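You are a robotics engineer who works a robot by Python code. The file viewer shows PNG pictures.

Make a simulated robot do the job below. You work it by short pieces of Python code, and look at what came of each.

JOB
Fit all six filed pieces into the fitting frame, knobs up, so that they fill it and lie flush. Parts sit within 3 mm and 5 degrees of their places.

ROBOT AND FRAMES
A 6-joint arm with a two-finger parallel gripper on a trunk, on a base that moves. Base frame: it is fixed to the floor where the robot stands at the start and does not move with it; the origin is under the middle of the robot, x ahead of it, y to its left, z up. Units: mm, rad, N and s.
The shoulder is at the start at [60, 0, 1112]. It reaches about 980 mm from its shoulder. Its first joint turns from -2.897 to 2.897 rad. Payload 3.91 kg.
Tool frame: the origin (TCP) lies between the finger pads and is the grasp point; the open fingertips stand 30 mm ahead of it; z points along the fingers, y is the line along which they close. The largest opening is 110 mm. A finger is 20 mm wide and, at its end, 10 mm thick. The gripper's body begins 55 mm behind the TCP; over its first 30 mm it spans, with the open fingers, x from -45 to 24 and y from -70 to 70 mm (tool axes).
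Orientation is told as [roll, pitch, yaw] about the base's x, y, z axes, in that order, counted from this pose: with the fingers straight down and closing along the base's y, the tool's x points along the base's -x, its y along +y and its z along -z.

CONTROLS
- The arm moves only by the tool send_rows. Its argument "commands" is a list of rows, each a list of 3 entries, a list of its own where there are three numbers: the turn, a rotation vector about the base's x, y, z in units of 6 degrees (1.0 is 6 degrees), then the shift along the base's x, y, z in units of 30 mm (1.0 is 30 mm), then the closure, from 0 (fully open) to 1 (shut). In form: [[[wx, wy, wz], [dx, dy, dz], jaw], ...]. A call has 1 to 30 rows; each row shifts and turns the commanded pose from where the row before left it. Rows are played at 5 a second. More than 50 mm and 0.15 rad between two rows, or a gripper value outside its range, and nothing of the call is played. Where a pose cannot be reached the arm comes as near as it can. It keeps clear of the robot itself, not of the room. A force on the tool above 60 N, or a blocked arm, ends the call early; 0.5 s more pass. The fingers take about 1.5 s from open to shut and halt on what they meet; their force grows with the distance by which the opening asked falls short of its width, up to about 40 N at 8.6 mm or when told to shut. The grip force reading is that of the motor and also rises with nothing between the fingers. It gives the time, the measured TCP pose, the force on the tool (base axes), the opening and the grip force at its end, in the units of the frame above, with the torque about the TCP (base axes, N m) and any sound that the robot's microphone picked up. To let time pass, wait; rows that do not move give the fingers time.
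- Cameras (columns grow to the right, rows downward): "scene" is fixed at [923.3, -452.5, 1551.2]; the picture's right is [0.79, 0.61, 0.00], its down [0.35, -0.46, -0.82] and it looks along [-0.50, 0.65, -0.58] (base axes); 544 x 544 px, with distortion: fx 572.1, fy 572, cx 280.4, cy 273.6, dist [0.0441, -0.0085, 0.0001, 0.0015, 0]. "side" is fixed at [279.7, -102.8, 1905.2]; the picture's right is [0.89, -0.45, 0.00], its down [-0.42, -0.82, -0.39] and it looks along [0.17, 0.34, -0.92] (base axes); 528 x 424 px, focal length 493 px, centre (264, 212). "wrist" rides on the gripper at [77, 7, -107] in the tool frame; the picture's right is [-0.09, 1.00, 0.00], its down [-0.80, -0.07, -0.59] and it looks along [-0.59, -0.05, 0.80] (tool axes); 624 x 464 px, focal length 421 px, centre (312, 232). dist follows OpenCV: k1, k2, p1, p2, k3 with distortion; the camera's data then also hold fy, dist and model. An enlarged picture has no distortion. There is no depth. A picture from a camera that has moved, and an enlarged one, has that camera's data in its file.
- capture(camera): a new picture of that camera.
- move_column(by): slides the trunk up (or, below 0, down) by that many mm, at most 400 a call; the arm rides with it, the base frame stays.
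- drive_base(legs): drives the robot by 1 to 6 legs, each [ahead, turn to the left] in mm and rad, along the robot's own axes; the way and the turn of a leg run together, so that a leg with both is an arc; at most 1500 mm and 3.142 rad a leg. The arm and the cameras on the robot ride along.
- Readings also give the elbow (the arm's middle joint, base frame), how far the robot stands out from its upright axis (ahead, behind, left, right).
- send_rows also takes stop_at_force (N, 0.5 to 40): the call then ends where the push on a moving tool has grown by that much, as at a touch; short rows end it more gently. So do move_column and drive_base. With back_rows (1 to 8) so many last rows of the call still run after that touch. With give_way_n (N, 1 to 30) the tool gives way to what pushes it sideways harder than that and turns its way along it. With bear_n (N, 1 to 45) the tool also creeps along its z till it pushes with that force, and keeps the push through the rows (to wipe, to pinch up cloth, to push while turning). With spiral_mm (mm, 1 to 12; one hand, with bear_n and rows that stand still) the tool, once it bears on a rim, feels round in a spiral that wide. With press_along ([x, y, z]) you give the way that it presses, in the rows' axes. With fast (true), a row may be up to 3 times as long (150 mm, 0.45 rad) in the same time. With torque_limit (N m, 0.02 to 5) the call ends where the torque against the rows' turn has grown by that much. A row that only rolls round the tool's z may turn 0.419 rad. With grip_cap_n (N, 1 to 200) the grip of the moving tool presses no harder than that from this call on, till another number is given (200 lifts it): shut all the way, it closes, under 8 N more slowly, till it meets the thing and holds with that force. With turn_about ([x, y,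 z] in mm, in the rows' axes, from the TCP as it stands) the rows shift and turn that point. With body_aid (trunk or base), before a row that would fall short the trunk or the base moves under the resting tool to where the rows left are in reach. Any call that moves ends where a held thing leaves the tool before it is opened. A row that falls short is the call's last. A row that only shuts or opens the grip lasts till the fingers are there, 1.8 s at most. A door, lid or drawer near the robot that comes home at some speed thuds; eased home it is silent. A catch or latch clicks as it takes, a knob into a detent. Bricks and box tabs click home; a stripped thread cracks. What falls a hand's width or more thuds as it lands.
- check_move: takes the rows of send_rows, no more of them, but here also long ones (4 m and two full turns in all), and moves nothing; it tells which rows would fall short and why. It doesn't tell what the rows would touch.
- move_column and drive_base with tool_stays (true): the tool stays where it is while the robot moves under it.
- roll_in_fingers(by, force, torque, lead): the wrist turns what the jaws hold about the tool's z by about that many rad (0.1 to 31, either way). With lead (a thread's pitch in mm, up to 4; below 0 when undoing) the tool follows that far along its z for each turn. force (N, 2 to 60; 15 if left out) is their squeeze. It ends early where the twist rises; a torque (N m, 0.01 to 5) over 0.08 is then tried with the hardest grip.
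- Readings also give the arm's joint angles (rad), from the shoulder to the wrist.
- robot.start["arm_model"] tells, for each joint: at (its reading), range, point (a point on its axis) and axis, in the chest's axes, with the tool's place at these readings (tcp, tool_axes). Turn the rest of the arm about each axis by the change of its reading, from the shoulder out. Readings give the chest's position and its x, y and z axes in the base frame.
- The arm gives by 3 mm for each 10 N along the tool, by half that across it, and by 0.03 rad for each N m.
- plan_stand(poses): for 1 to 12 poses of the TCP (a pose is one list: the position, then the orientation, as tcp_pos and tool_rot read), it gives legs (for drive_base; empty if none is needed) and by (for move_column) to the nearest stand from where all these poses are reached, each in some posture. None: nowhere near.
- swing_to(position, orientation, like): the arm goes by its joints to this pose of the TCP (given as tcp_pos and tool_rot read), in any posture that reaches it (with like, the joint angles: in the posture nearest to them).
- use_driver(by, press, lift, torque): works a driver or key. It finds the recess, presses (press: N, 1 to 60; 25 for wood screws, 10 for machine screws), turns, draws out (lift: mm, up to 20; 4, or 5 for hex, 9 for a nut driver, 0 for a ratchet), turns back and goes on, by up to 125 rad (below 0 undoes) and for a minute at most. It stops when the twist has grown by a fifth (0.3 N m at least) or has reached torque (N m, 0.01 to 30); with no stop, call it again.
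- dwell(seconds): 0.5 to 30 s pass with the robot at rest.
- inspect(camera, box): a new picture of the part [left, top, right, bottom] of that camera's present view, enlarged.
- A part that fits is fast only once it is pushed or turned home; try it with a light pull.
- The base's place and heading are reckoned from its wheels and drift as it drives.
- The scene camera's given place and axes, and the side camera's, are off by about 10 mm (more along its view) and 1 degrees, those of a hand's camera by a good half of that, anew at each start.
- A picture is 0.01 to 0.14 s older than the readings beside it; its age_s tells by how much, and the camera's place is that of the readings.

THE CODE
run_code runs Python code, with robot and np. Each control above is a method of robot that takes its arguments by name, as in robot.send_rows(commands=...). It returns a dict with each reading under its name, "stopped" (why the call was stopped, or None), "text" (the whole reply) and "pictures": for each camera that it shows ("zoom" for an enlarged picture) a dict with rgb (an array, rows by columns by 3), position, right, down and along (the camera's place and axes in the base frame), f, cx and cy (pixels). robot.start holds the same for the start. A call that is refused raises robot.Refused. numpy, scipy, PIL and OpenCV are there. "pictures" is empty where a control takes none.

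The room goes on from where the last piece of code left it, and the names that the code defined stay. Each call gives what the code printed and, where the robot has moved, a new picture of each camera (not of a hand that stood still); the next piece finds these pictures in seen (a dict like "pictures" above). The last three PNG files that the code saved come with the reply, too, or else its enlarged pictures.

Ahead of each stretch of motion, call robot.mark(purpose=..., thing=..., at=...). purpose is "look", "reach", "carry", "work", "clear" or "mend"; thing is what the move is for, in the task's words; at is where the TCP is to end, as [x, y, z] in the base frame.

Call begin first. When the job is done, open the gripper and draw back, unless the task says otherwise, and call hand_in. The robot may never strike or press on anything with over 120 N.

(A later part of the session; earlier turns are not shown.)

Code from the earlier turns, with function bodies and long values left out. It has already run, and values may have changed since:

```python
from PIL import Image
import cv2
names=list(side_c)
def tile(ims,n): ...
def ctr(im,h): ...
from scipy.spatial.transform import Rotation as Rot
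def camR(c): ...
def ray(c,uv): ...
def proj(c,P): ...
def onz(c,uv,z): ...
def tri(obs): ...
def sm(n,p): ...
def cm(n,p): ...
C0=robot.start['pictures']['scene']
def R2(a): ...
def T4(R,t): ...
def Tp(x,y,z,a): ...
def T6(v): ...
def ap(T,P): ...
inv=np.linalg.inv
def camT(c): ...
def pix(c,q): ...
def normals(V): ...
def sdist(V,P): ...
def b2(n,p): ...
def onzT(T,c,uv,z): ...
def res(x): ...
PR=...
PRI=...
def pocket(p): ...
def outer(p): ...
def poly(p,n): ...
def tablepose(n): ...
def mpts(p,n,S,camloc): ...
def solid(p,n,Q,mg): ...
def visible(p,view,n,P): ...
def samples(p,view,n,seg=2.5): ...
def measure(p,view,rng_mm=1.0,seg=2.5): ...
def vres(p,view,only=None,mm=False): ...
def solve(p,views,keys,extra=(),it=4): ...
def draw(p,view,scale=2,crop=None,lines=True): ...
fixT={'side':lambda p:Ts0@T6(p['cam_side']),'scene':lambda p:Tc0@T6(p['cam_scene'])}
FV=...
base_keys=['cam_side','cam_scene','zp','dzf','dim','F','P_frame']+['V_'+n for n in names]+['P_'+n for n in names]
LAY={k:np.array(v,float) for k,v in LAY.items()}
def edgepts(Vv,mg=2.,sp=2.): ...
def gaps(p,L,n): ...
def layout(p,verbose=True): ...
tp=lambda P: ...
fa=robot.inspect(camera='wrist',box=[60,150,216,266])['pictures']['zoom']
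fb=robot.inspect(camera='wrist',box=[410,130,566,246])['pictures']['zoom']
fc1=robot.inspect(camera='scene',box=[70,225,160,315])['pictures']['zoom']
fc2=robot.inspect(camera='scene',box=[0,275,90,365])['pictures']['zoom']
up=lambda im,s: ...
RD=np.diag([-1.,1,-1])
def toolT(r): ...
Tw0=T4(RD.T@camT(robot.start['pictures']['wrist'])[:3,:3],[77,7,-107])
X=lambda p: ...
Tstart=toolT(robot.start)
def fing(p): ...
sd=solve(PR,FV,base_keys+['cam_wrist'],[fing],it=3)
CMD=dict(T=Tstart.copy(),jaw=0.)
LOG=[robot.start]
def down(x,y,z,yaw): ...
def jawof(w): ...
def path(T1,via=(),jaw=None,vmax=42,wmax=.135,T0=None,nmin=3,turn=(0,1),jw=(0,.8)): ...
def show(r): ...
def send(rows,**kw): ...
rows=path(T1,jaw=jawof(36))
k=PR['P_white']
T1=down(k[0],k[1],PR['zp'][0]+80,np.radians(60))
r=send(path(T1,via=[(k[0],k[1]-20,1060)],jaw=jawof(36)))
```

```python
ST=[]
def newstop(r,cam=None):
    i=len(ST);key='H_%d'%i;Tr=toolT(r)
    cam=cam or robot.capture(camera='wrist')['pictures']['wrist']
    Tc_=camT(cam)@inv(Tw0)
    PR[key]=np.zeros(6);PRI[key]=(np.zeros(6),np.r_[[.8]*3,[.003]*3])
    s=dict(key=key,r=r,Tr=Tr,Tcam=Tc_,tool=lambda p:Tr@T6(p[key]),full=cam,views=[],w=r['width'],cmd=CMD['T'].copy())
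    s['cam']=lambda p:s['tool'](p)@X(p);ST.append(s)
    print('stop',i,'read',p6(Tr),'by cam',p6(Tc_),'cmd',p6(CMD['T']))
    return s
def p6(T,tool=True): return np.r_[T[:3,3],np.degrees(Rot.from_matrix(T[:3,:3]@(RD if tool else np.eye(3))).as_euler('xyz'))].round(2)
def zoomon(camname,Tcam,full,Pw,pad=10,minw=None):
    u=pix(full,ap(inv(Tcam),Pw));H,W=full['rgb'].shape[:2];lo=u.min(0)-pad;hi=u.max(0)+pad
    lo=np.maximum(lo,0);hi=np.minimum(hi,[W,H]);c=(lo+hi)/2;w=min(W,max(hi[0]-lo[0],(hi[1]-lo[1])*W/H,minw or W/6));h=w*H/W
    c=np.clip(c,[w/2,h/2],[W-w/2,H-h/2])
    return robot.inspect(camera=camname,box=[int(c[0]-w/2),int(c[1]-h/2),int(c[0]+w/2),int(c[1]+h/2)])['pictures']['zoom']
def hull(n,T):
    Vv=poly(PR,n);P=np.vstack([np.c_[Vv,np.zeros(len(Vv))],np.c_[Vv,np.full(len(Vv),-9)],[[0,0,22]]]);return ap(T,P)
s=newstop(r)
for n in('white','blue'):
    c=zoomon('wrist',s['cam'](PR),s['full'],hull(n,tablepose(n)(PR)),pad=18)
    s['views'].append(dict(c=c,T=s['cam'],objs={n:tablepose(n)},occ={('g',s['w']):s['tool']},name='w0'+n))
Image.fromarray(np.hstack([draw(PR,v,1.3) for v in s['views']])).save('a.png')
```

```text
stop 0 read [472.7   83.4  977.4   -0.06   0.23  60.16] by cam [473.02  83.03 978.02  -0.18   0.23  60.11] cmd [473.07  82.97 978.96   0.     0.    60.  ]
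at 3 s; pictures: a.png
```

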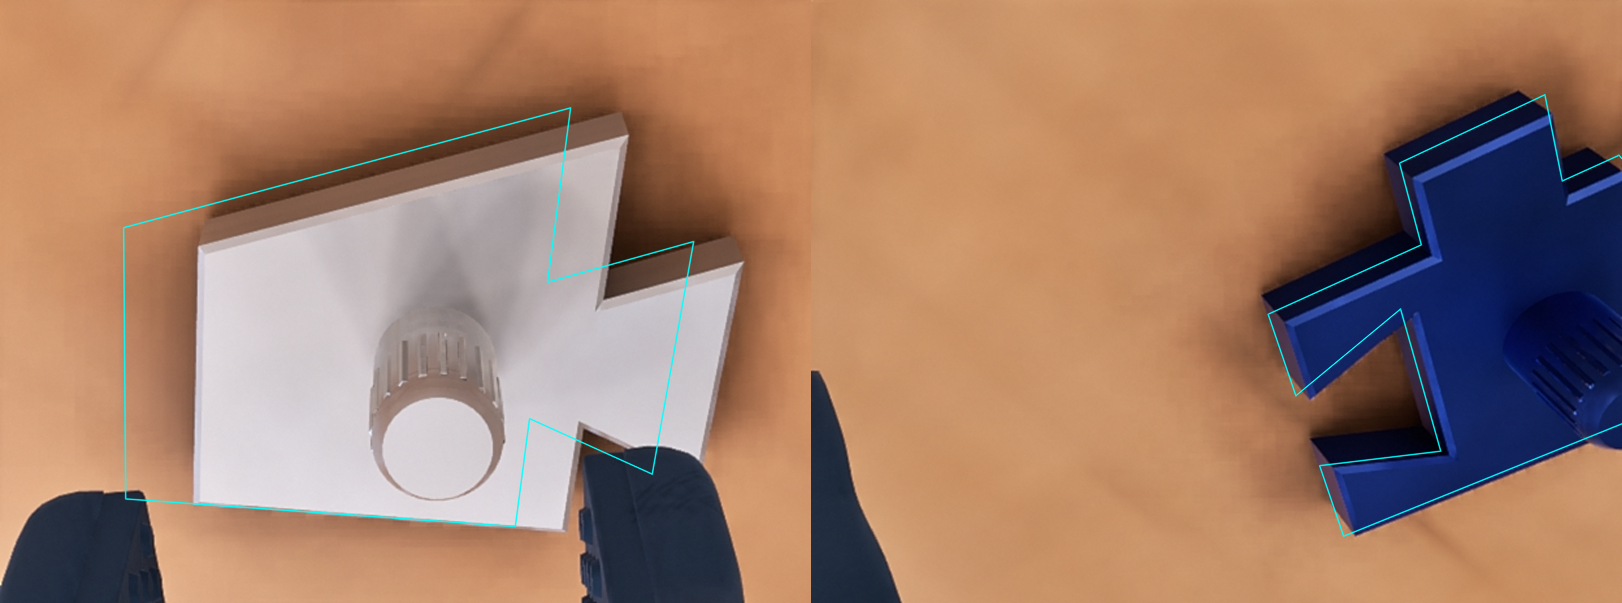

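```python
vw,vb=s['views']
def man(view,n,idx,uv,sd=2.):
    def f(p):
        Vv=poly(p,n)[idx];T=inv(view['T'](p))@view['objs'][n](p)
        return (pix(view['c'],ap(T,np.c_[Vv,np.full(len(Vv),0 if n=='frame' else -.7)]))+.5-uv)/sd
    return f
m1=man(vw,'white',[1,2,3,4,5,0],np.array([(193,503),(198,246),(629,134),(604,300),(745,261),(566,531)])/1.3)
m2=man(vb,'blue',[6,7,8,5],(np.array([(1285,321),(1433,256),(1414,177),(1311,398)])-[811,0])/1.3)
sd=solve(PR,FV,base_keys+['cam_wrist','H_0'],[fing,m1,m2],it=3)
for rg in(.7,.4):
    for v in FV+s['views']: measure(PR,v,rg)
    sd=solve(PR,FV+s['views'],base_keys+['cam_wrist','H_0'],[fing],it=2)
for k in base_keys[:7]+['cam_wrist','H_0','P_white']: print(k,PR[k],sd[k])
print(fing(PR));layout(PR)
for v in s['views']: e=vres(PR,v,mm=True);print(v['name'],len(e),np.median(abs(e)).round(3),e.std().round(3))
print('piece in tool',p6(inv(s['tool'](PR))@tablepose('white')(PR)))
Image.fromarray(np.hstack([draw(PR,v,1.3,lines=False) for v in s['views']])).save('a.png')
fc3=robot.inspect(camera='scene',box=[221,285,311,375])['pictures']['zoom']
im=up(fc3['rgb'],2)
for u in pix(fc3,ap(inv(fixT['scene'](PR))@s['tool'](PR),np.array([[a,b*17.8,30] for a in(-10,10) for b in(-1,1)]))): cv2.circle(im,tuple(int(a) for a in (u+.5)*2),3,(255,0,0),-1)
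Image.fromarray(im).save('b.png')
```

```text
cam_side [-7.445  3.438  3.098 -0.001  0.005  0.001] [1.224 1.298 3.371 0.    0.001 0.003]
cam_scene [-8.85  10.067 -9.394  0.005  0.002 -0.009] [2.248 0.673 3.337 0.    0.003 0.002]
zp [889.169] [1.12]
dzf [7.783] [0.07]
dim [ 9.125  0.424 22.146  5.754  7.     9.009] [0.048 0.06  0.103 0.026 0.5   0.077]
F [68.826 45.99  18.561 96.5   72.   ] [0.289 0.192 0.124 5.    5.   ]
P_frame [357.335 442.097  -1.264] [1.533 2.291 0.003]
cam_wrist [ 2.217  0.271 -4.199 -0.003 -0.004 -0.001] [0.582 0.501 0.517 0.003 0.003 0.002]
H_0 [ 0.902  0.25  -0.529  0.001  0.     0.001] [0.692 0.745 0.69  0.003 0.003 0.003]
P_white [470.275  90.945   0.878] [0.794 0.956 0.003]
[ 0.143 -0.678  0.938  0.893 -0.451 -1.153 -0.612  1.348 -0.803  0.065 -1.182 -0.271 -0.471 -0.241]
gap frame, pieces [0.712 0.562] rms 0.16793723226970045
orange [-46.841  28.42 ] [0.63 0.83 0.53 0.64 0.45 0.63 0.56 0.91 0.66] turn 34.9 [615.873 593.549]
red [42.602 29.767] [0.46 0.78 0.61 0.09 0.46 0.39 0.5  0.34 0.72 0.4  0.65 0.02 0.85] turn 139.6 [741.418 298.447]
black [-0.866 29.706] [0.45 0.64 0.53 0.81 0.4  0.72 0.34 0.5  0.39 0.41 0.52 0.78 0.56 0.41] turn 87.7 [759.046 150.082]
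yellow [-46.944 -22.748] [0.69 0.66 0.87 0.56 0.66 0.6  0.58 0.56 0.63 0.61 0.85] turn 65.1 [699.031   2.669]
white [ 48.    -18.228] [0.57 0.56 0.59 0.46 0.09 0.61 0.78 0.46] turn -122.8 [470.275  90.945]
blue [  7.817 -21.488] [0.76 0.61 0.61 0.56 0.59 0.6  0.48 0.56 0.78 0.52 0.4  0.59] turn 111.6 [360.46  201.006]
w0white 99 0.024 0.045
w0blue 104 0.063 0.096
piece in tool [-6.62  5.77 88.73 -0.15 -0.23  9.79]
at 3 s; pictures: a.png, b.png
```

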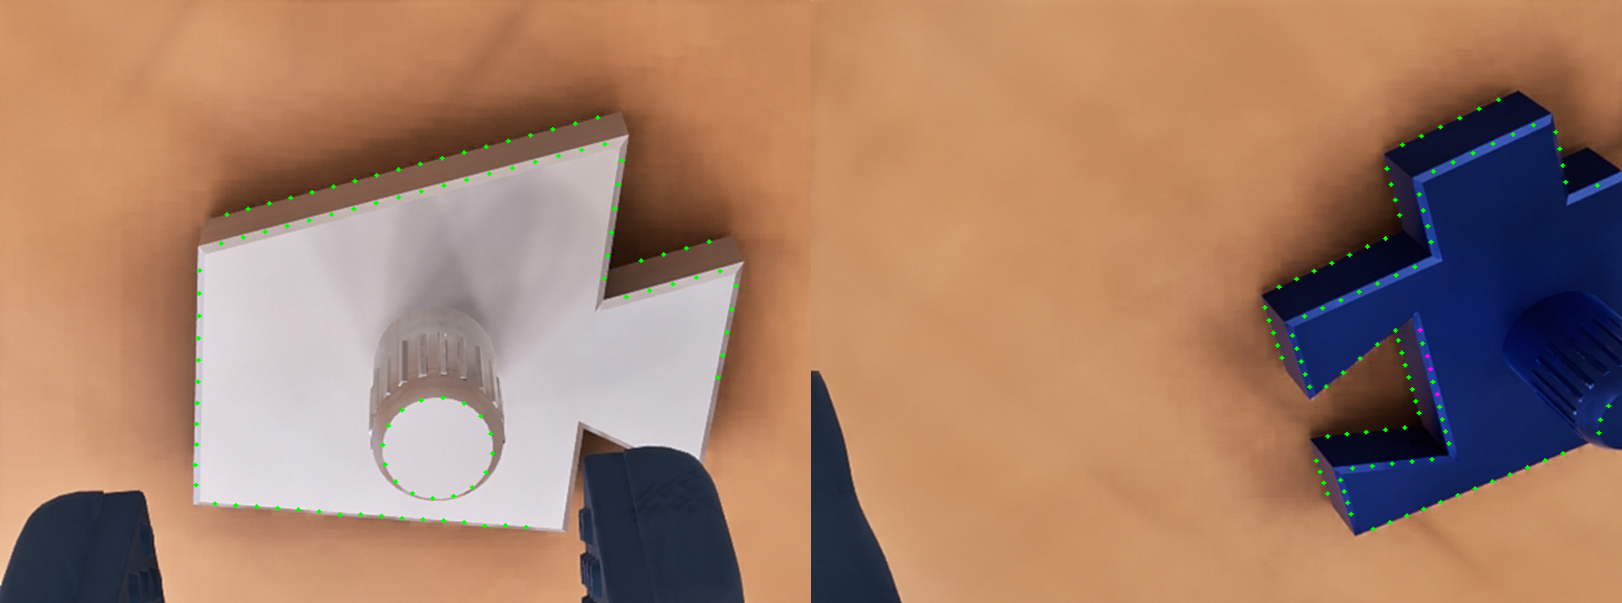

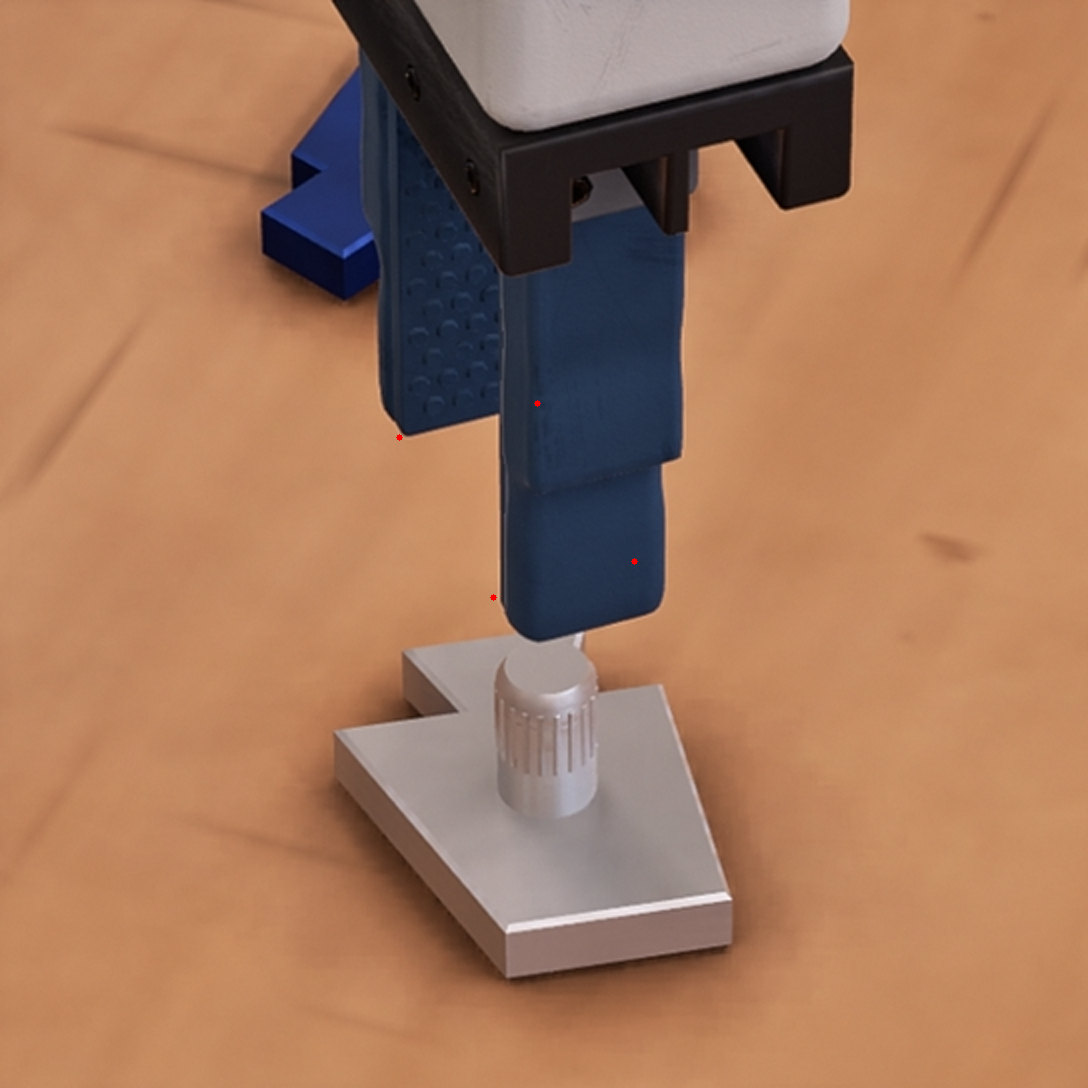

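```python
def measure(p,view,rng_mm=1.0,seg=2.5):
    c=view['c'];im=view.setdefault('im',c['rgb'].astype(np.float32));H_,W_=im.shape[:2];view['M']={}
    sig=view.get('sig',.8)
    for n in view['objs']:
        S,cl=samples(p,view,n,seg)
        if not len(S): continue
        T=inv(view['T'](p))@view['objs'][n](p)
        P,D=mpts(p,n,S,cl);q=ap(T,P);u=pix(c,q);tv=pix(c,ap(T,P+D*.5))-pix(c,ap(T,P-D*.5))
        tl=np.linalg.norm(tv,axis=1);tu=tv/tl[:,None];nu=np.c_[-tu[:,1],tu[:,0]]
        S1=S.copy();S1[S[:,0]==3,0]=0;sh=((pix(c,ap(T,mpts(p,n,S1,cl)[0]))-u)*nu).sum(1);half=abs(sh)
        out=[]
        for j in range(len(S)):
            sc=c['f']/q[j,2];R=max(rng_mm*sc,1.5);ext=R+half[j]+3*sig+2
            if not(ext+3<u[j,0]<W_-ext-4 and ext+3<u[j,1]<H_-ext-4) or q[j,2]<20: continue
            ss=np.arange(-ext,ext,.25);ln=(.5 if S[j,0]==4 else seg/2)*tl[j];aa=np.linspace(-ln,ln,max(3,int(2*ln)))
            G=u[j]+ss[:,None,None]*nu[j]+aa[None,:,None]*tu[j]
            pr=cv2.remap(im,G[...,0].astype(np.float32),G[...,1].astype(np.float32),cv2.INTER_LINEAR,borderMode=cv2.BORDER_REPLICATE).mean(1)
            g=np.gradient(pr,axis=0);ds=np.arange(-R,R+.01,.1)
            def resp(o,ds=ds): return np.linalg.norm(np.exp(-.5*((ss[None]-ds[:,None]-o)/sig)**2)@g,axis=1)
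            if half[j]>1.0:
                r1,r2=resp(half[j]),resp(-half[j]);scv=(r1**.7+r2**.7);amp=np.maximum(r1,r2)
            else: amp=resp(0);scv=amp**.7
            pk=np.where((scv[1:-1]>scv[:-2])&(scv[1:-1]>=scv[2:]))[0]+1
            if not len(pk): continue
            b=pk[np.argmax(scv[pk]*np.exp(-.5*(ds[pk]/R)**2))]
            if amp[b]<5: continue
            if half[j]>1.5:
                for kd,o in((0,sh[j]),(1,-sh[j])):
                    w_=max(1.,.6*half[j]);d2=np.arange(-w_,w_+.01,.05)+ds[b]+o;a2=resp(0,d2);k=a2.argmax()
                    if 0<k<len(d2)-1 and a2[k]>max(5,.2*amp[b]):
                        out.append(np.r_[kd,S[j,1:],u[j]+d2[k]*nu[j],nu[j],np.hypot(.3+3/a2[k]+(.25 if half[j]<2 else 0),.04*sc),sc])
                continue
            sd=np.hypot(.3+3/amp[b],.04*sc)
            if half[j]>0: sd=np.hypot(sd,half[j]*(.8 if half[j]<=1 else .5))
            if S[j,0]==2 or n=='outer': sd*=1.4
            out.append(np.r_[S[j],u[j]+ds[b]*nu[j],nu[j],sd,sc])
        if out: view['M'][n]=np.array(out)
PR['dim'][1]=.8;PRI['dim']=(np.array([9,.8,22,5.7,7,9]),np.array([1,.02,2,.5,.5,1]))
for n in names: PR['V_'+n]=PRI['V_'+n][0]*1.026;PRI['V_'+n]=(PR['V_'+n].copy(),PRI['V_'+n][1]*3)
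ALL=FV+s['views'];HK=['H_0']
for rg in(.8,.6,.5,.4):
    for v in ALL: measure(PR,v,rg)
    sd=solve(PR,ALL,base_keys+['cam_wrist']+HK,[fing],it=2)
for k in base_keys[:7]+['cam_wrist','H_0','P_white']: print(k,PR[k],sd[k])
layout(PR)
def rep(vs):
    for v in vs:
        for n in v['M']:
            e=vres(PR,v,n,mm=True);print(' ',v['name'],n,len(e),np.median(abs(e)).round(3),e.std().round(3))
rep(ALL)
print('piece in tool',p6(inv(s['tool'](PR))@tablepose('white')(PR)))
Image.fromarray(np.hstack([draw(PR,v,1.3,lines=False) for v in s['views']])).save('a.png')
Image.fromarray(tile([draw(PR,v,1.7,155,False) for v in FV[7:13]],3)).save('b.png')
```

```text
cam_side [-4.988  1.415 -0.226 -0.002  0.002  0.002] [1.212 1.317 3.5   0.    0.001 0.003]
cam_scene [ -8.866  11.256 -10.547   0.006   0.003  -0.009] [2.268 0.667 3.456 0.    0.003 0.002]
zp [889.345] [1.14]
dzf [7.574] [0.067]
dim [ 9.198  0.84  21.895  5.767  7.     9.05 ] [0.044 0.007 0.1   0.027 0.5   0.07 ]
F [69.136 46.118 18.574 96.5   72.   ] [0.3   0.199 0.126 5.    5.   ]
P_frame [356.752 443.926  -1.264] [1.539 2.371 0.003]
cam_wrist [ 1.877  0.255 -4.221 -0.003 -0.002 -0.   ] [0.578 0.498 0.517 0.003 0.003 0.002]
H_0 [ 0.694  0.418 -0.634  0.     0.     0.001] [0.7   0.746 0.689 0.003 0.003 0.003]
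P_white [470.219  91.377   0.877] [0.797 0.977 0.003]
gap frame, pieces [0.528 0.347] rms 0.05918898482415447
orange [-47.046  28.583] [0.56 0.53 0.36 0.33 0.3  0.34 0.25 0.41 0.34] turn 34.9 [615.976 595.56 ]
red [42.281 29.822] [0.32 0.53 0.38 0.28 0.32 0.35 0.28 0.3  0.36 0.35 0.45 0.54 0.7 ] turn 139.7 [741.824 299.265]
black [-1.177 29.762] [0.3  0.33 0.36 0.5  0.35 0.36 0.3  0.28 0.35 0.34 0.37 0.3  0.33 0.32] turn 87.7 [759.503 150.536]
yellow [-47.033 -22.915] [0.57 0.34 0.41 0.25 0.34 0.38 0.29 0.38 0.32 0.39 0.49] turn 65.2 [699.398   2.775]
white [ 48.136 -18.376] [0.53 0.48 0.39 0.33 0.28 0.38 0.55 0.32] turn -122.7 [470.219  91.377]
blue [  7.98  -21.689] [0.53 0.39 0.32 0.38 0.28 0.38 0.33 0.33 0.3  0.37 0.32 0.39] turn 111.5 [360.052 201.956]
  sideorange orange 99 0.078 0.175
  sidered red 98 0.068 0.154
  sideblack black 120 0.044 0.125
  sideyellow yellow 130 0.051 0.101
  sidewhite white 109 0.04 0.066
  sideblue blue 118 0.118 0.133
  sideframe frame 136 0.055 0.067
  sceneorange orange 149 0.036 0.074
  scenered red 111 0.021 0.084
  sceneblack black 134 0.014 0.041
  sceneyellow yellow 151 0.02 0.04
  scenewhite white 124 0.003 0.033
  sceneblue blue 170 0.027 0.049
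  sceneframe frame 169 0.044 0.06
  w0white white 118 0.008 0.014
  w0blue blue 149 0.023 0.032
piece in tool [-6.74  5.81 88.66 -0.11 -0.22  9.83]
at 3 s; pictures: a.png, b.png
```

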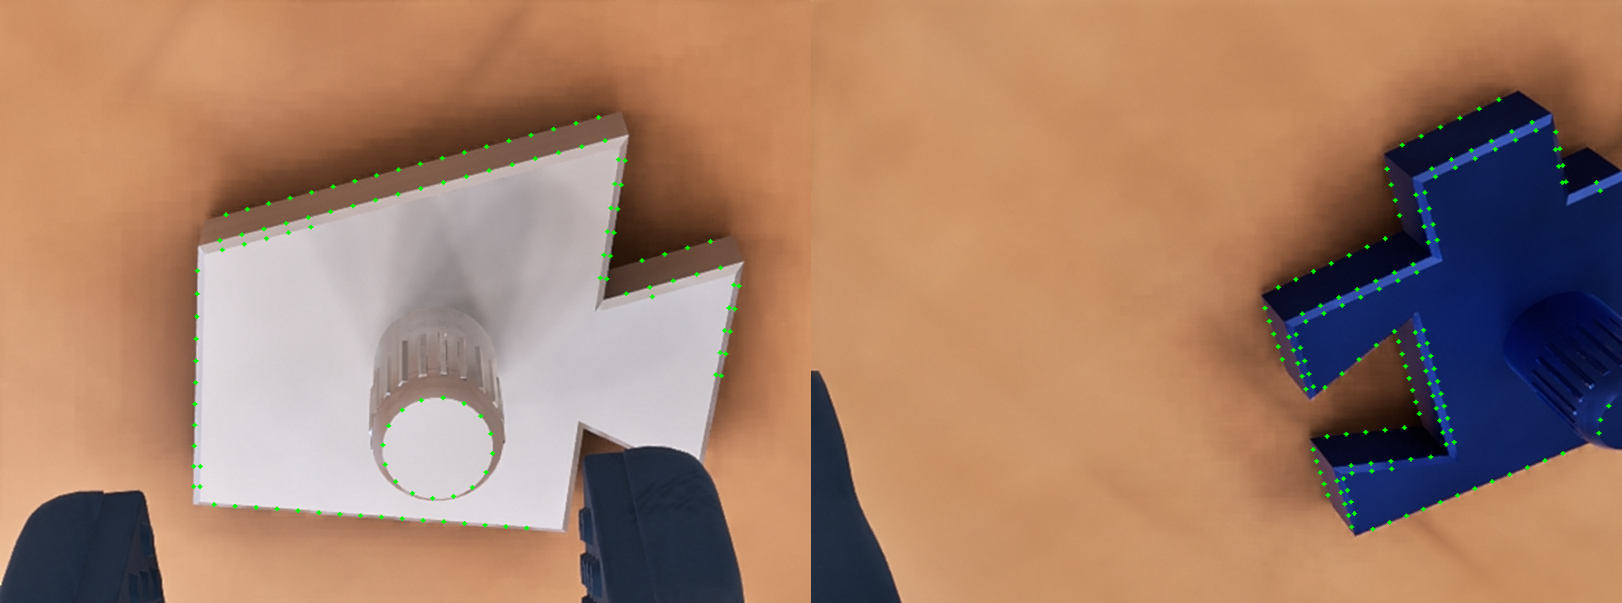

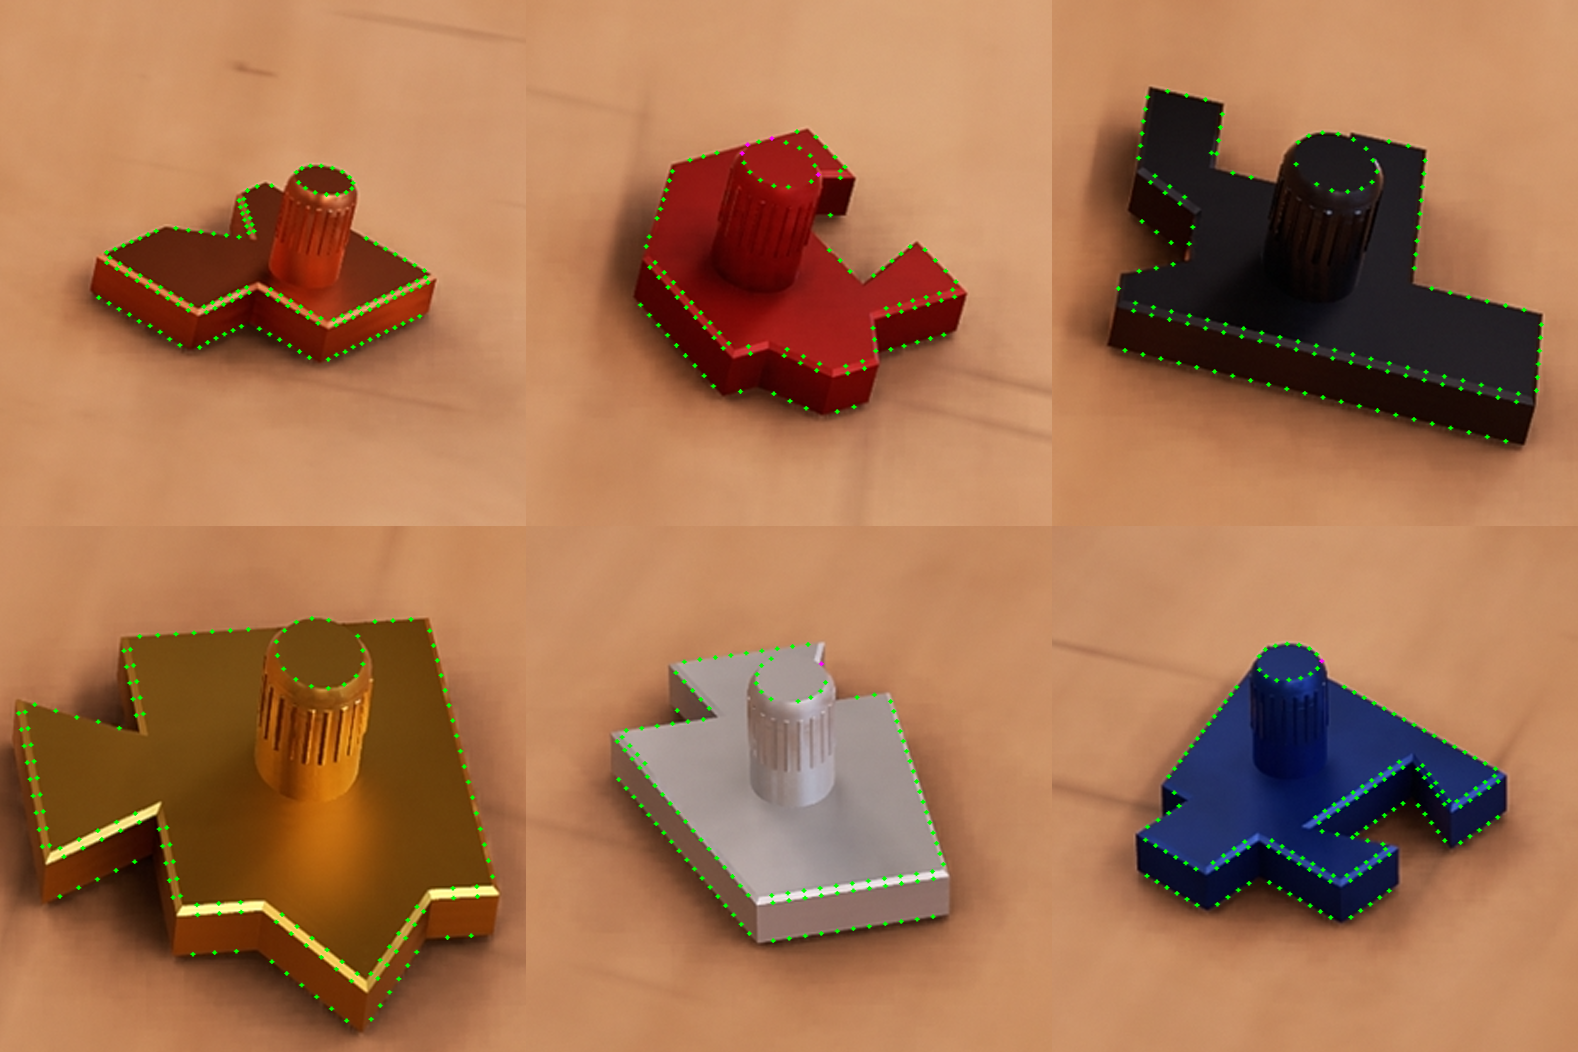

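```python
def grasp(s,n,hz=34):
    Tt=s['tool'](PR);k=PR['P_'+n]
    goal=np.r_[k[:2],PR['zp'][0]+hz]-Tt[:3,2]*[22,22,0]
    T1=CMD['T'].copy();T1[:3,3]+=goal-Tt[:3,3]
    rows=path(T1,via=[T1[:3,3]+[0,0,.6*(CMD['T'][2,3]-T1[2,3])]],vmax=14,jaw=jawof(28))
    rows+=[[[0,0,0],[0,0,0],rows[-1][2]],[[0,0,0],[0,0,0],1.0]]
    return send(rows)
r=grasp(s,'white')
s=newstop(r)
def hold(s,n,G0=None):
    key='G_'+s['key'][2:];G0=inv(s['tool'](PR))@tablepose(n)(PR) if G0 is None else G0
    PR[key]=np.zeros(6);PRI[key]=(np.zeros(6),np.r_[[5]*3,[.1]*3]);s['gk']=key
    s['G']=lambda p:G0@T6(p[key]);s['held']=lambda p:s['tool'](p)@s['G'](p);s['n']=n
    c=zoomon('wrist',s['cam'](PR),s['full'],hull(n,s['held'](PR)),pad=12)
    v=dict(c=c,T=s['cam'],objs={n:s['held']},occ={('g',s['w']):s['tool']},name='held'+s['key']);s['views'].append(v);s['hv']=v
    return v
v=hold(s,'white')
Image.fromarray(draw(PR,v,1.5)).save('a.png')
```

```text
{'stopped': None, 'time_s': 5.8, 'tcp_pos': [471.6, 92.2, 924.0], 'tool_rot': [-0.001, -0.002, 1.05], 'contact_force': [-1.4, -0.7, 2.1], 'mean force': [-0.04, -0.26, 0.62], 'wrist_torque': [-0.01, 0.0, 0.01], 'width': 13.0, 'grip_force': 39.8, 'joint angles': [-0.222, 0.499, 0.0, 2.187, 0.0, 0.452, -0.826], 'chest position': [-0.6, -0.6, 1111.5]}
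 cmd [471.32   91.43  924.264] [0.    0.    1.047]
stop 1 read [471.6   92.2  924.    -0.06  -0.11  60.16] by cam [470.34  92.13 922.92  -0.18   0.    60.02] cmd [471.32  91.43 924.26   0.     0.    60.  ]
at 6 s; pictures: scene, wrist, side, a.png
```

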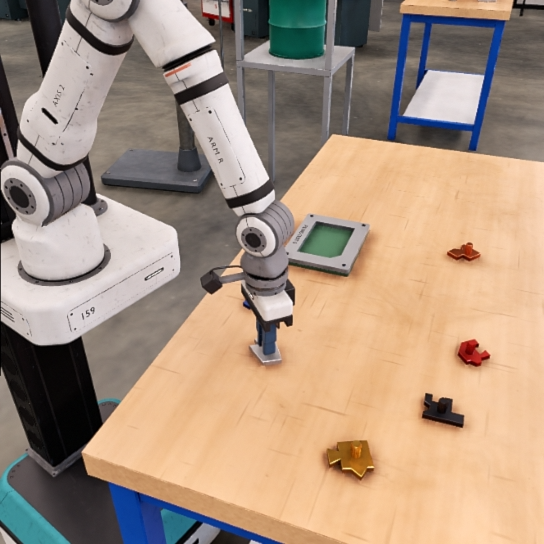

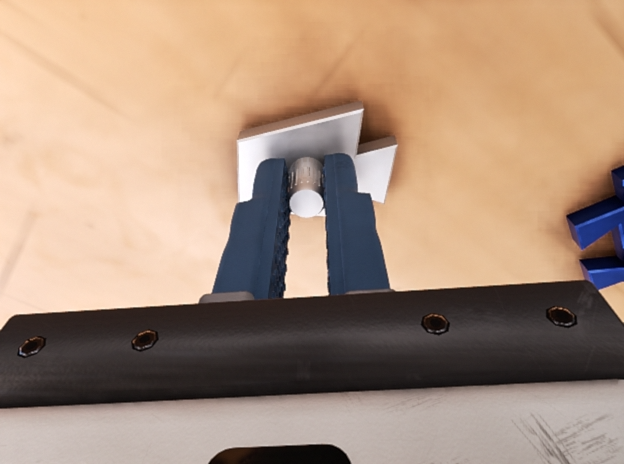

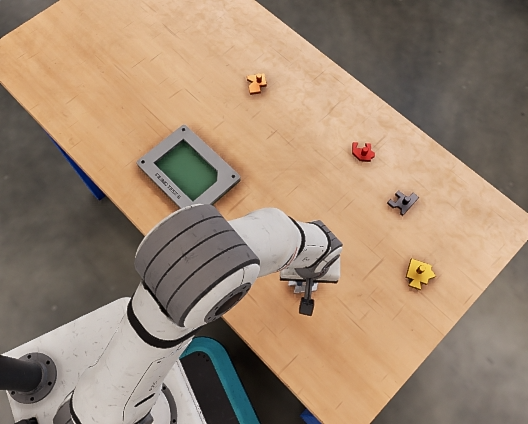

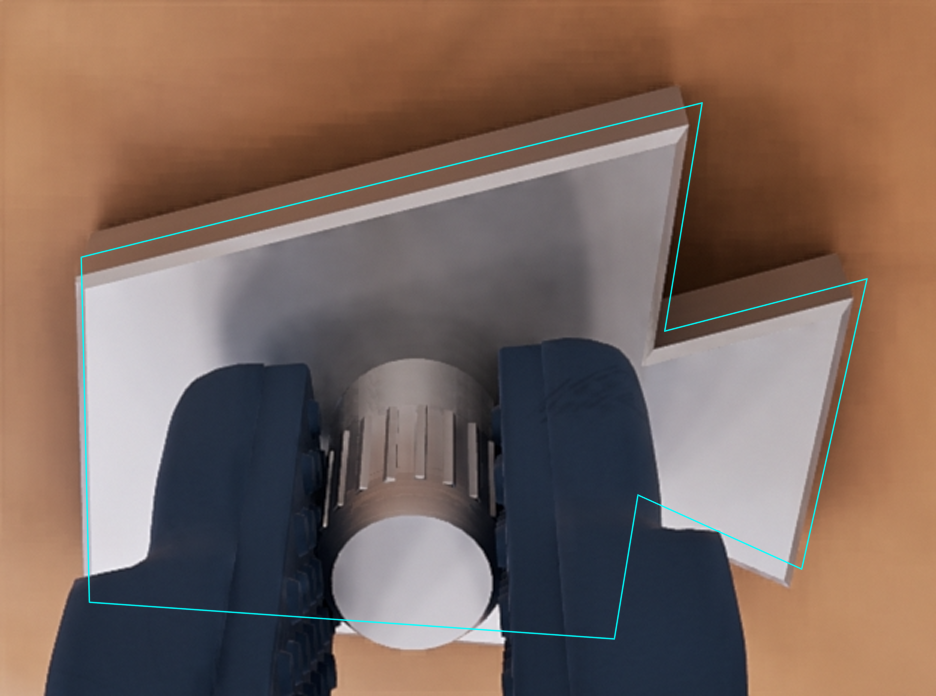

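```python
def coarse(p,view,n,rng=(3,3,2),rot=0,st=.5,tab=None):
    c=view['c'];S,cl=samples(p,view,n,2.);m=S[:,0]==3;S0_=S[m].copy();S0_[:,0]=0;S[m,0]=1;S=np.r_[S,S0_]
    P,D=mpts(p,n,S,cl);T=inv(view['T'](p))@view['objs'][n](p);sc=c['f']/np.median(ap(T,P)[:,2])
    im=cv2.GaussianBlur(c['rgb'].astype(np.float32),(0,0),max(.8,.22*sc));gx=cv2.Sobel(im,-1,1,0)/8;gy=cv2.Sobel(im,-1,0,1)/8
    H,W=im.shape[:2];best=(-1,None)
    g=np.stack(np.meshgrid(*[np.arange(-a,a+.01,b) for a,b in zip(rng,(st,st,2*st))],indexing='ij'),-1).reshape(-1,3)
    for a in np.radians(np.arange(-rot,rot+.01,1.)):
        Ra=Tp(0,0,0,a);Pa=ap(Ra,P);tv=pix(c,ap(T,Pa+ap(Ra,D)))-pix(c,ap(T,Pa));tv/=np.linalg.norm(tv,axis=1)[:,None]
        u=np.round(pix(c,ap(T,(Pa[None]+g[:,None]).reshape(-1,3)))).astype(int).reshape(len(g),-1,2)
        ok=(u[...,0]>=0)&(u[...,0]<W)&(u[...,1]>=0)&(u[...,1]<H);x=u[...,0].clip(0,W-1);y=u[...,1].clip(0,H-1)
        gn=np.linalg.norm(-gx[y,x]*tv[None,:,1:2]+gy[y,x]*tv[None,:,0:1],axis=2);gt=np.linalg.norm(gx[y,x]*tv[None,:,0:1]+gy[y,x]*tv[None,:,1:2],axis=2)
        sc_=(np.sqrt(np.maximum(gn-2*gt,0))*ok).sum(1);i=sc_.argmax()
        if sc_[i]>best[0]: best=(sc_[i],np.r_[g[i],a])
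    return best[1]
def v6(T): return np.r_[T[:3,3],Rot.from_matrix(T[:3,:3]).as_rotvec()]
def fit(views,keys,rgs=(.7,.4,.3),extra=()):
    for rg in rgs:
        for v in views: measure(PR,v,rg)
        sd=solve(PR,views,keys,extra,it=3)
    return sd
def setprior(s,usecmd=True):
    L=[np.zeros(6),v6(inv(s['Tr'])@s['Tcam'])]+([v6(inv(s['Tr'])@s['cmd'])] if usecmd else [])
    PRI[s['key']]=(np.mean(L,0),np.r_[[.6]*3,[.003]*3])
for q in ST: setprior(q)
d=coarse(PR,v,'white',rot=2);print(d);PR[s['gk']]=v6(T6(PR[s['gk']])@Tp(*d))
sd=fit([v],[s['gk']]);print(sd,p6(s['G'](PR)));rep([v])
cs=zoomon('scene',fixT['scene'](PR),C0,hull('white',tablepose('white')(PR)))
PR['tmp']=np.zeros(6)
vs=dict(c=cs,T=fixT['scene'],objs={'white':lambda p:tablepose('white')(p)@T6(p['tmp'])},occ={('g',13):s['tool']},name='sc1')
PR['tmp'][:3]=coarse(PR,vs,'white',(2,2,0))[:3];print(fit([vs],['tmp']),PR['tmp'],np.degrees(PR['tmp'][3:]));rep([vs])
Image.fromarray(draw(PR,v,1.5)).save('a.png');Image.fromarray(draw(PR,vs,2,170)).save('b.png')
```

```text
[ 2.  -0.5 -1.   0. ]
{'G_1': array([0.025, 0.011, 0.059, 0.002, 0.001, 0.001])} [-0.27 -0.05 35.15 -0.21  0.14  9.74]
  heldH_1 white 99 0.006 0.012
{'tmp': array([0.209, 1.174, 1.099, 0.003, 0.002, 0.002])} [ 0.033 -0.256  0.16   0.    -0.001  0.   ] [ 0.006 -0.062  0.001]
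  sc1 white 95 0.009 0.015
at 6 s; pictures: a.png, b.png
```

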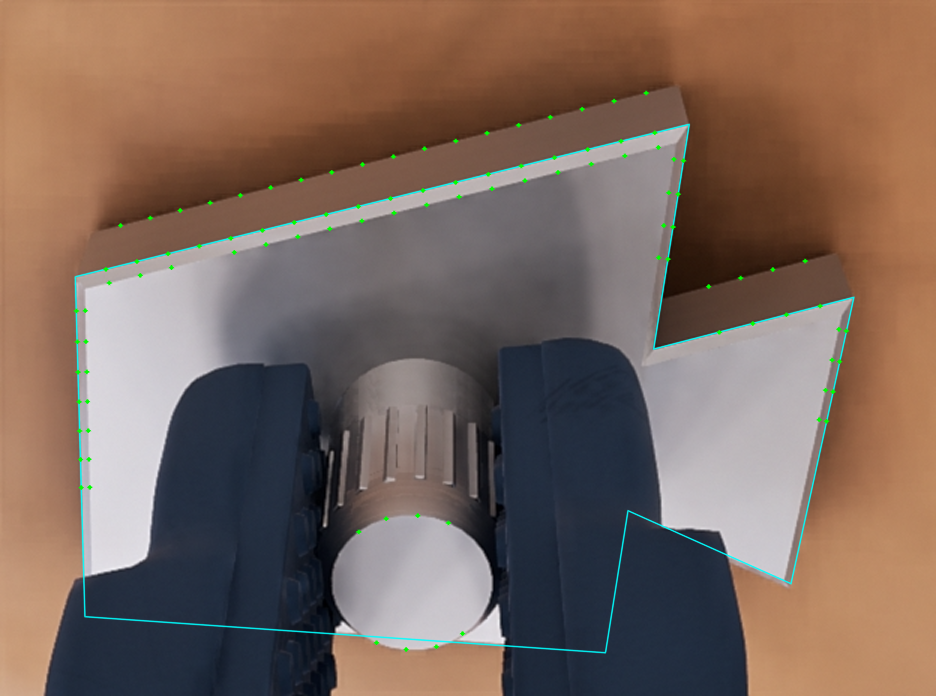

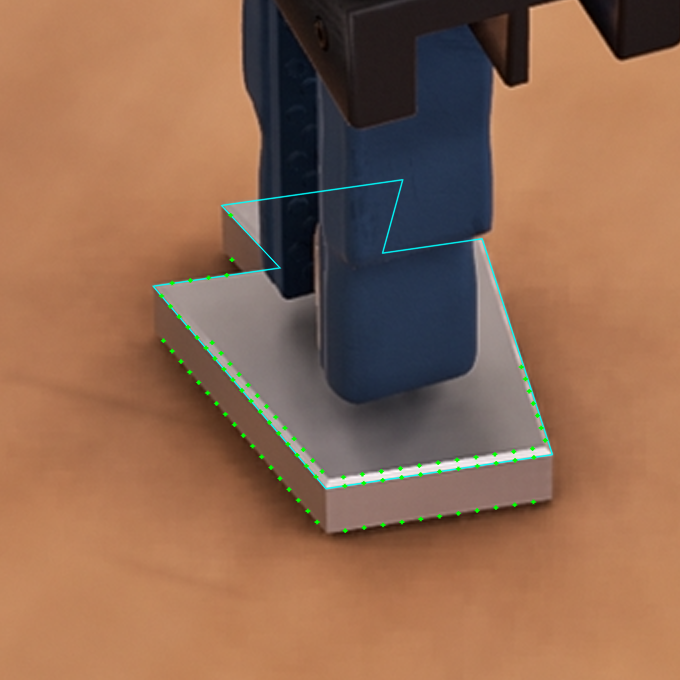

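```python
def target(n,off=(0,0,0),dz=0): return tablepose('frame')(PR)@Tp(LAY[n][0]+off[0],LAY[n][1]+off[1],dz,off[2])
def carry(s,n,dz=16,top=990,bias=(0,0,0)):
    G=s['G'](PR);T1=target(n,dz=dz)@inv(G);Te=target(n)@inv(G)
    robot.mark(purpose='carry',thing=n+' filed piece',at=[float(a) for a in Te[:3,3]])
    T1[:3,3]+=bias
    a=CMD['T'][:3,3];b=T1[:3,3]
    rows=path(T1,via=[(a[0],a[1],top),(b[0],b[1],top+5)],turn=(.1,.95),vmax=38,wmax=.145)
    ck=robot.check_move(commands=rows)['text'];print(len(rows),ck)
    assert 'every row' in ck
    return send(rows)
sg=s
r=carry(s,'white',17,top=980)
s=newstop(r);setprior(s)
v=hold(s,'white',sg['G'](PR))
sd=fit([v],[s['gk']]);print(p6(s['G'](PR)));rep([v])
```

```text
22 every row is in reach
{'stopped': 'stopped in row 16: the held thing left the tool; the commanded pose is now the measured one', 'time_s': 9.3, 'tcp_pos': [370.2, 351.7, 978.3], 'tool_rot': [-0.007, 0.001, -0.597], 'contact_force': [-0.2, -0.4, -0.3], 'wrist_torque': [-0.04, -0.02, -0.01], 'width': 0.0, 'grip_force': 30.7, 'joint angles': [-0.848, 0.466, 0.0, 2.016, 0.0, 0.667, 1.445], 'chest position': [-0.4, -0.2, 1111.5]}
 cmd [353.762 392.871 949.069] [-0.004 -0.002 -1.094]
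stop 2 read [370.2  351.7  978.3   -0.4    0.06 -34.21] by cam [370.27 351.5  978.18  -0.41   0.13 -34.14] cmd [353.76 392.87 949.07  -0.23  -0.1  -62.7 ]
[ 0.63  0.72 34.3   1.67  4.86  8.33]
  heldH_2 white 6 0.01 0.142
at 9 s; pictures: scene, wrist, side, 054_zoom.png
```

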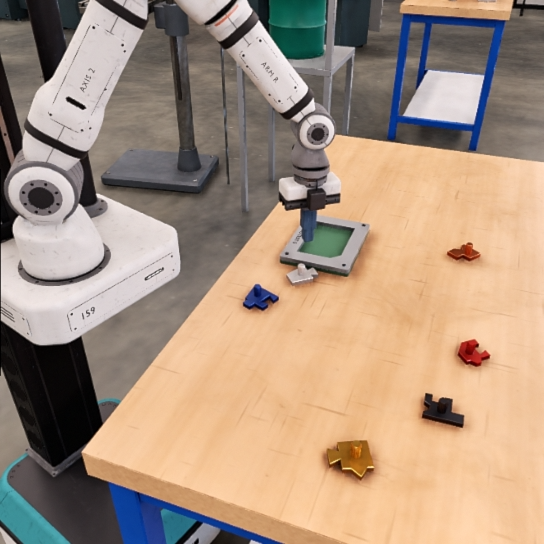

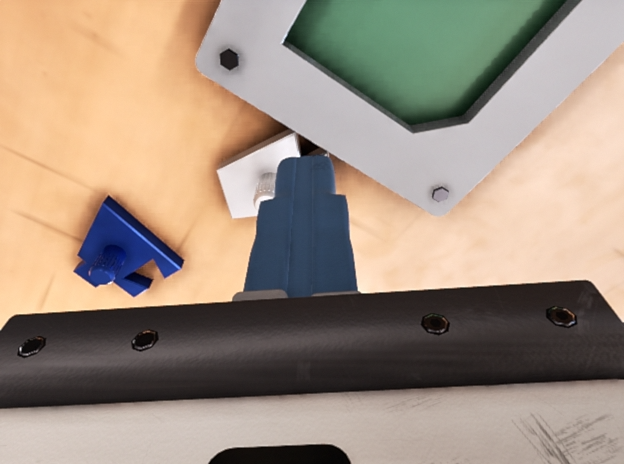

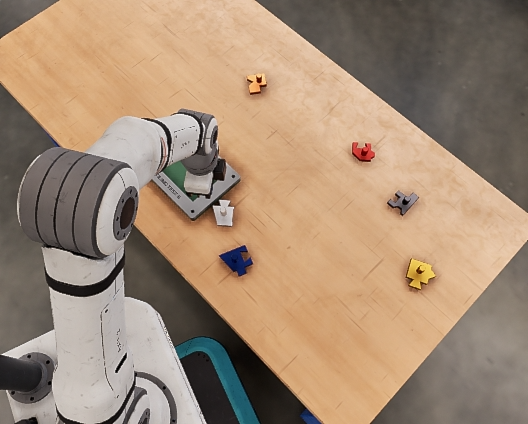

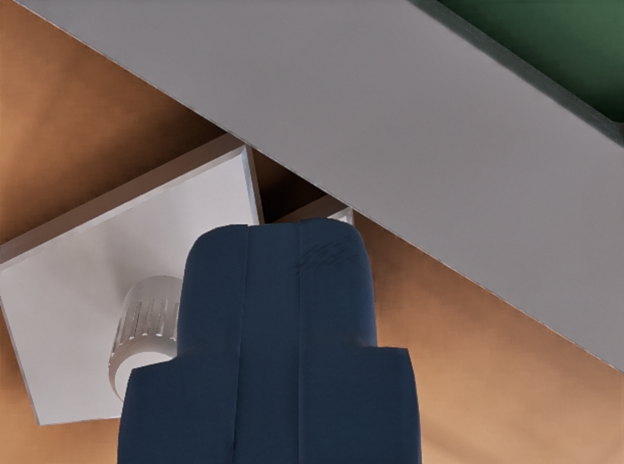

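```python
print(r['text'])
def resync(r):
    CMD['T']=toolT(r)
resync(r);CMD['jaw']=1.0;s['cmd']=CMD['T'].copy();setprior(s,False);s['views']=[]
a=robot.inspect(camera='side',box=[180,177,268,247])['pictures']['zoom']
b=robot.inspect(camera='scene',box=[258,228,348,318])['pictures']['zoom']
b2_=robot.inspect(camera='scene',box=[272,192,378,298])['pictures']['zoom']
occ={('g',0):s['tool']}
vf=dict(c=b2_,T=fixT['scene'],objs={'frame':tablepose('frame')},occ=occ,name='scf2',floor=True)
measure(PR,vf,1.);rep([vf])
cw=robot.inspect(camera='wrist',box=[270,0,590,238])['pictures']['zoom']
vwf=dict(c=cw,T=s['cam'],objs={'frame':tablepose('frame')},occ=occ,name='wf2',floor=True)
cb=zoomon('wrist',s['cam'](PR),s['full'],hull('blue',tablepose('blue')(PR)),pad=12)
vwb=dict(c=cb,T=s['cam'],objs={'blue':tablepose('blue')},occ=occ,name='wb2')
cwh=robot.inspect(camera='wrist',box=[205,120,345,224])['pictures']['zoom']
Image.fromarray(np.hstack([up(a['rgb'],1.5),up(b['rgb'][60:484],1.5)])).save('a.png')
Image.fromarray(np.hstack([draw(PR,vwf,1.3),draw(PR,vwb,1.3)])).save('b.png')
Image.fromarray(draw(PR,vf,1.5)).save('c.png')
```

```text
time_s: 9.3
tcp_pos: [370.2, 351.7, 978.3]
tool_rot: [-0.007, 0.001, -0.597]
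contact_force: [-0.2, -0.4, -0.3]
wrist_torque: [-0.04, -0.02, -0.01]
width: 0.0
grip_force: 30.7
joint angles: [-0.848, 0.466, 0.0, 2.016, 0.0, 0.667, 1.445]
elbow: [201.9, 157.6, 1450.5]
joints allow a turn about the tool's z of: [1.571, -4.363]
trunk travel left (down, up): [-537.0, 73.0]
robot x, y, heading: [1.2, -1.2, -0.006]
stands out: [431.0, 260.0, 426.0, 263.0]
chest position: [-0.4, -0.2, 1111.5]
chest axes: [[1.0, 0.0, -0.0002], [0.0, 1.0, -0.0004], [0.0002, 0.0004, 1.0]]
stopped in row 16: the held thing left the tool; the commanded pose is now the measured one
  scf2 frame 112 0.043 0.061
at 9 s; pictures: a.png, b.png, c.png
```

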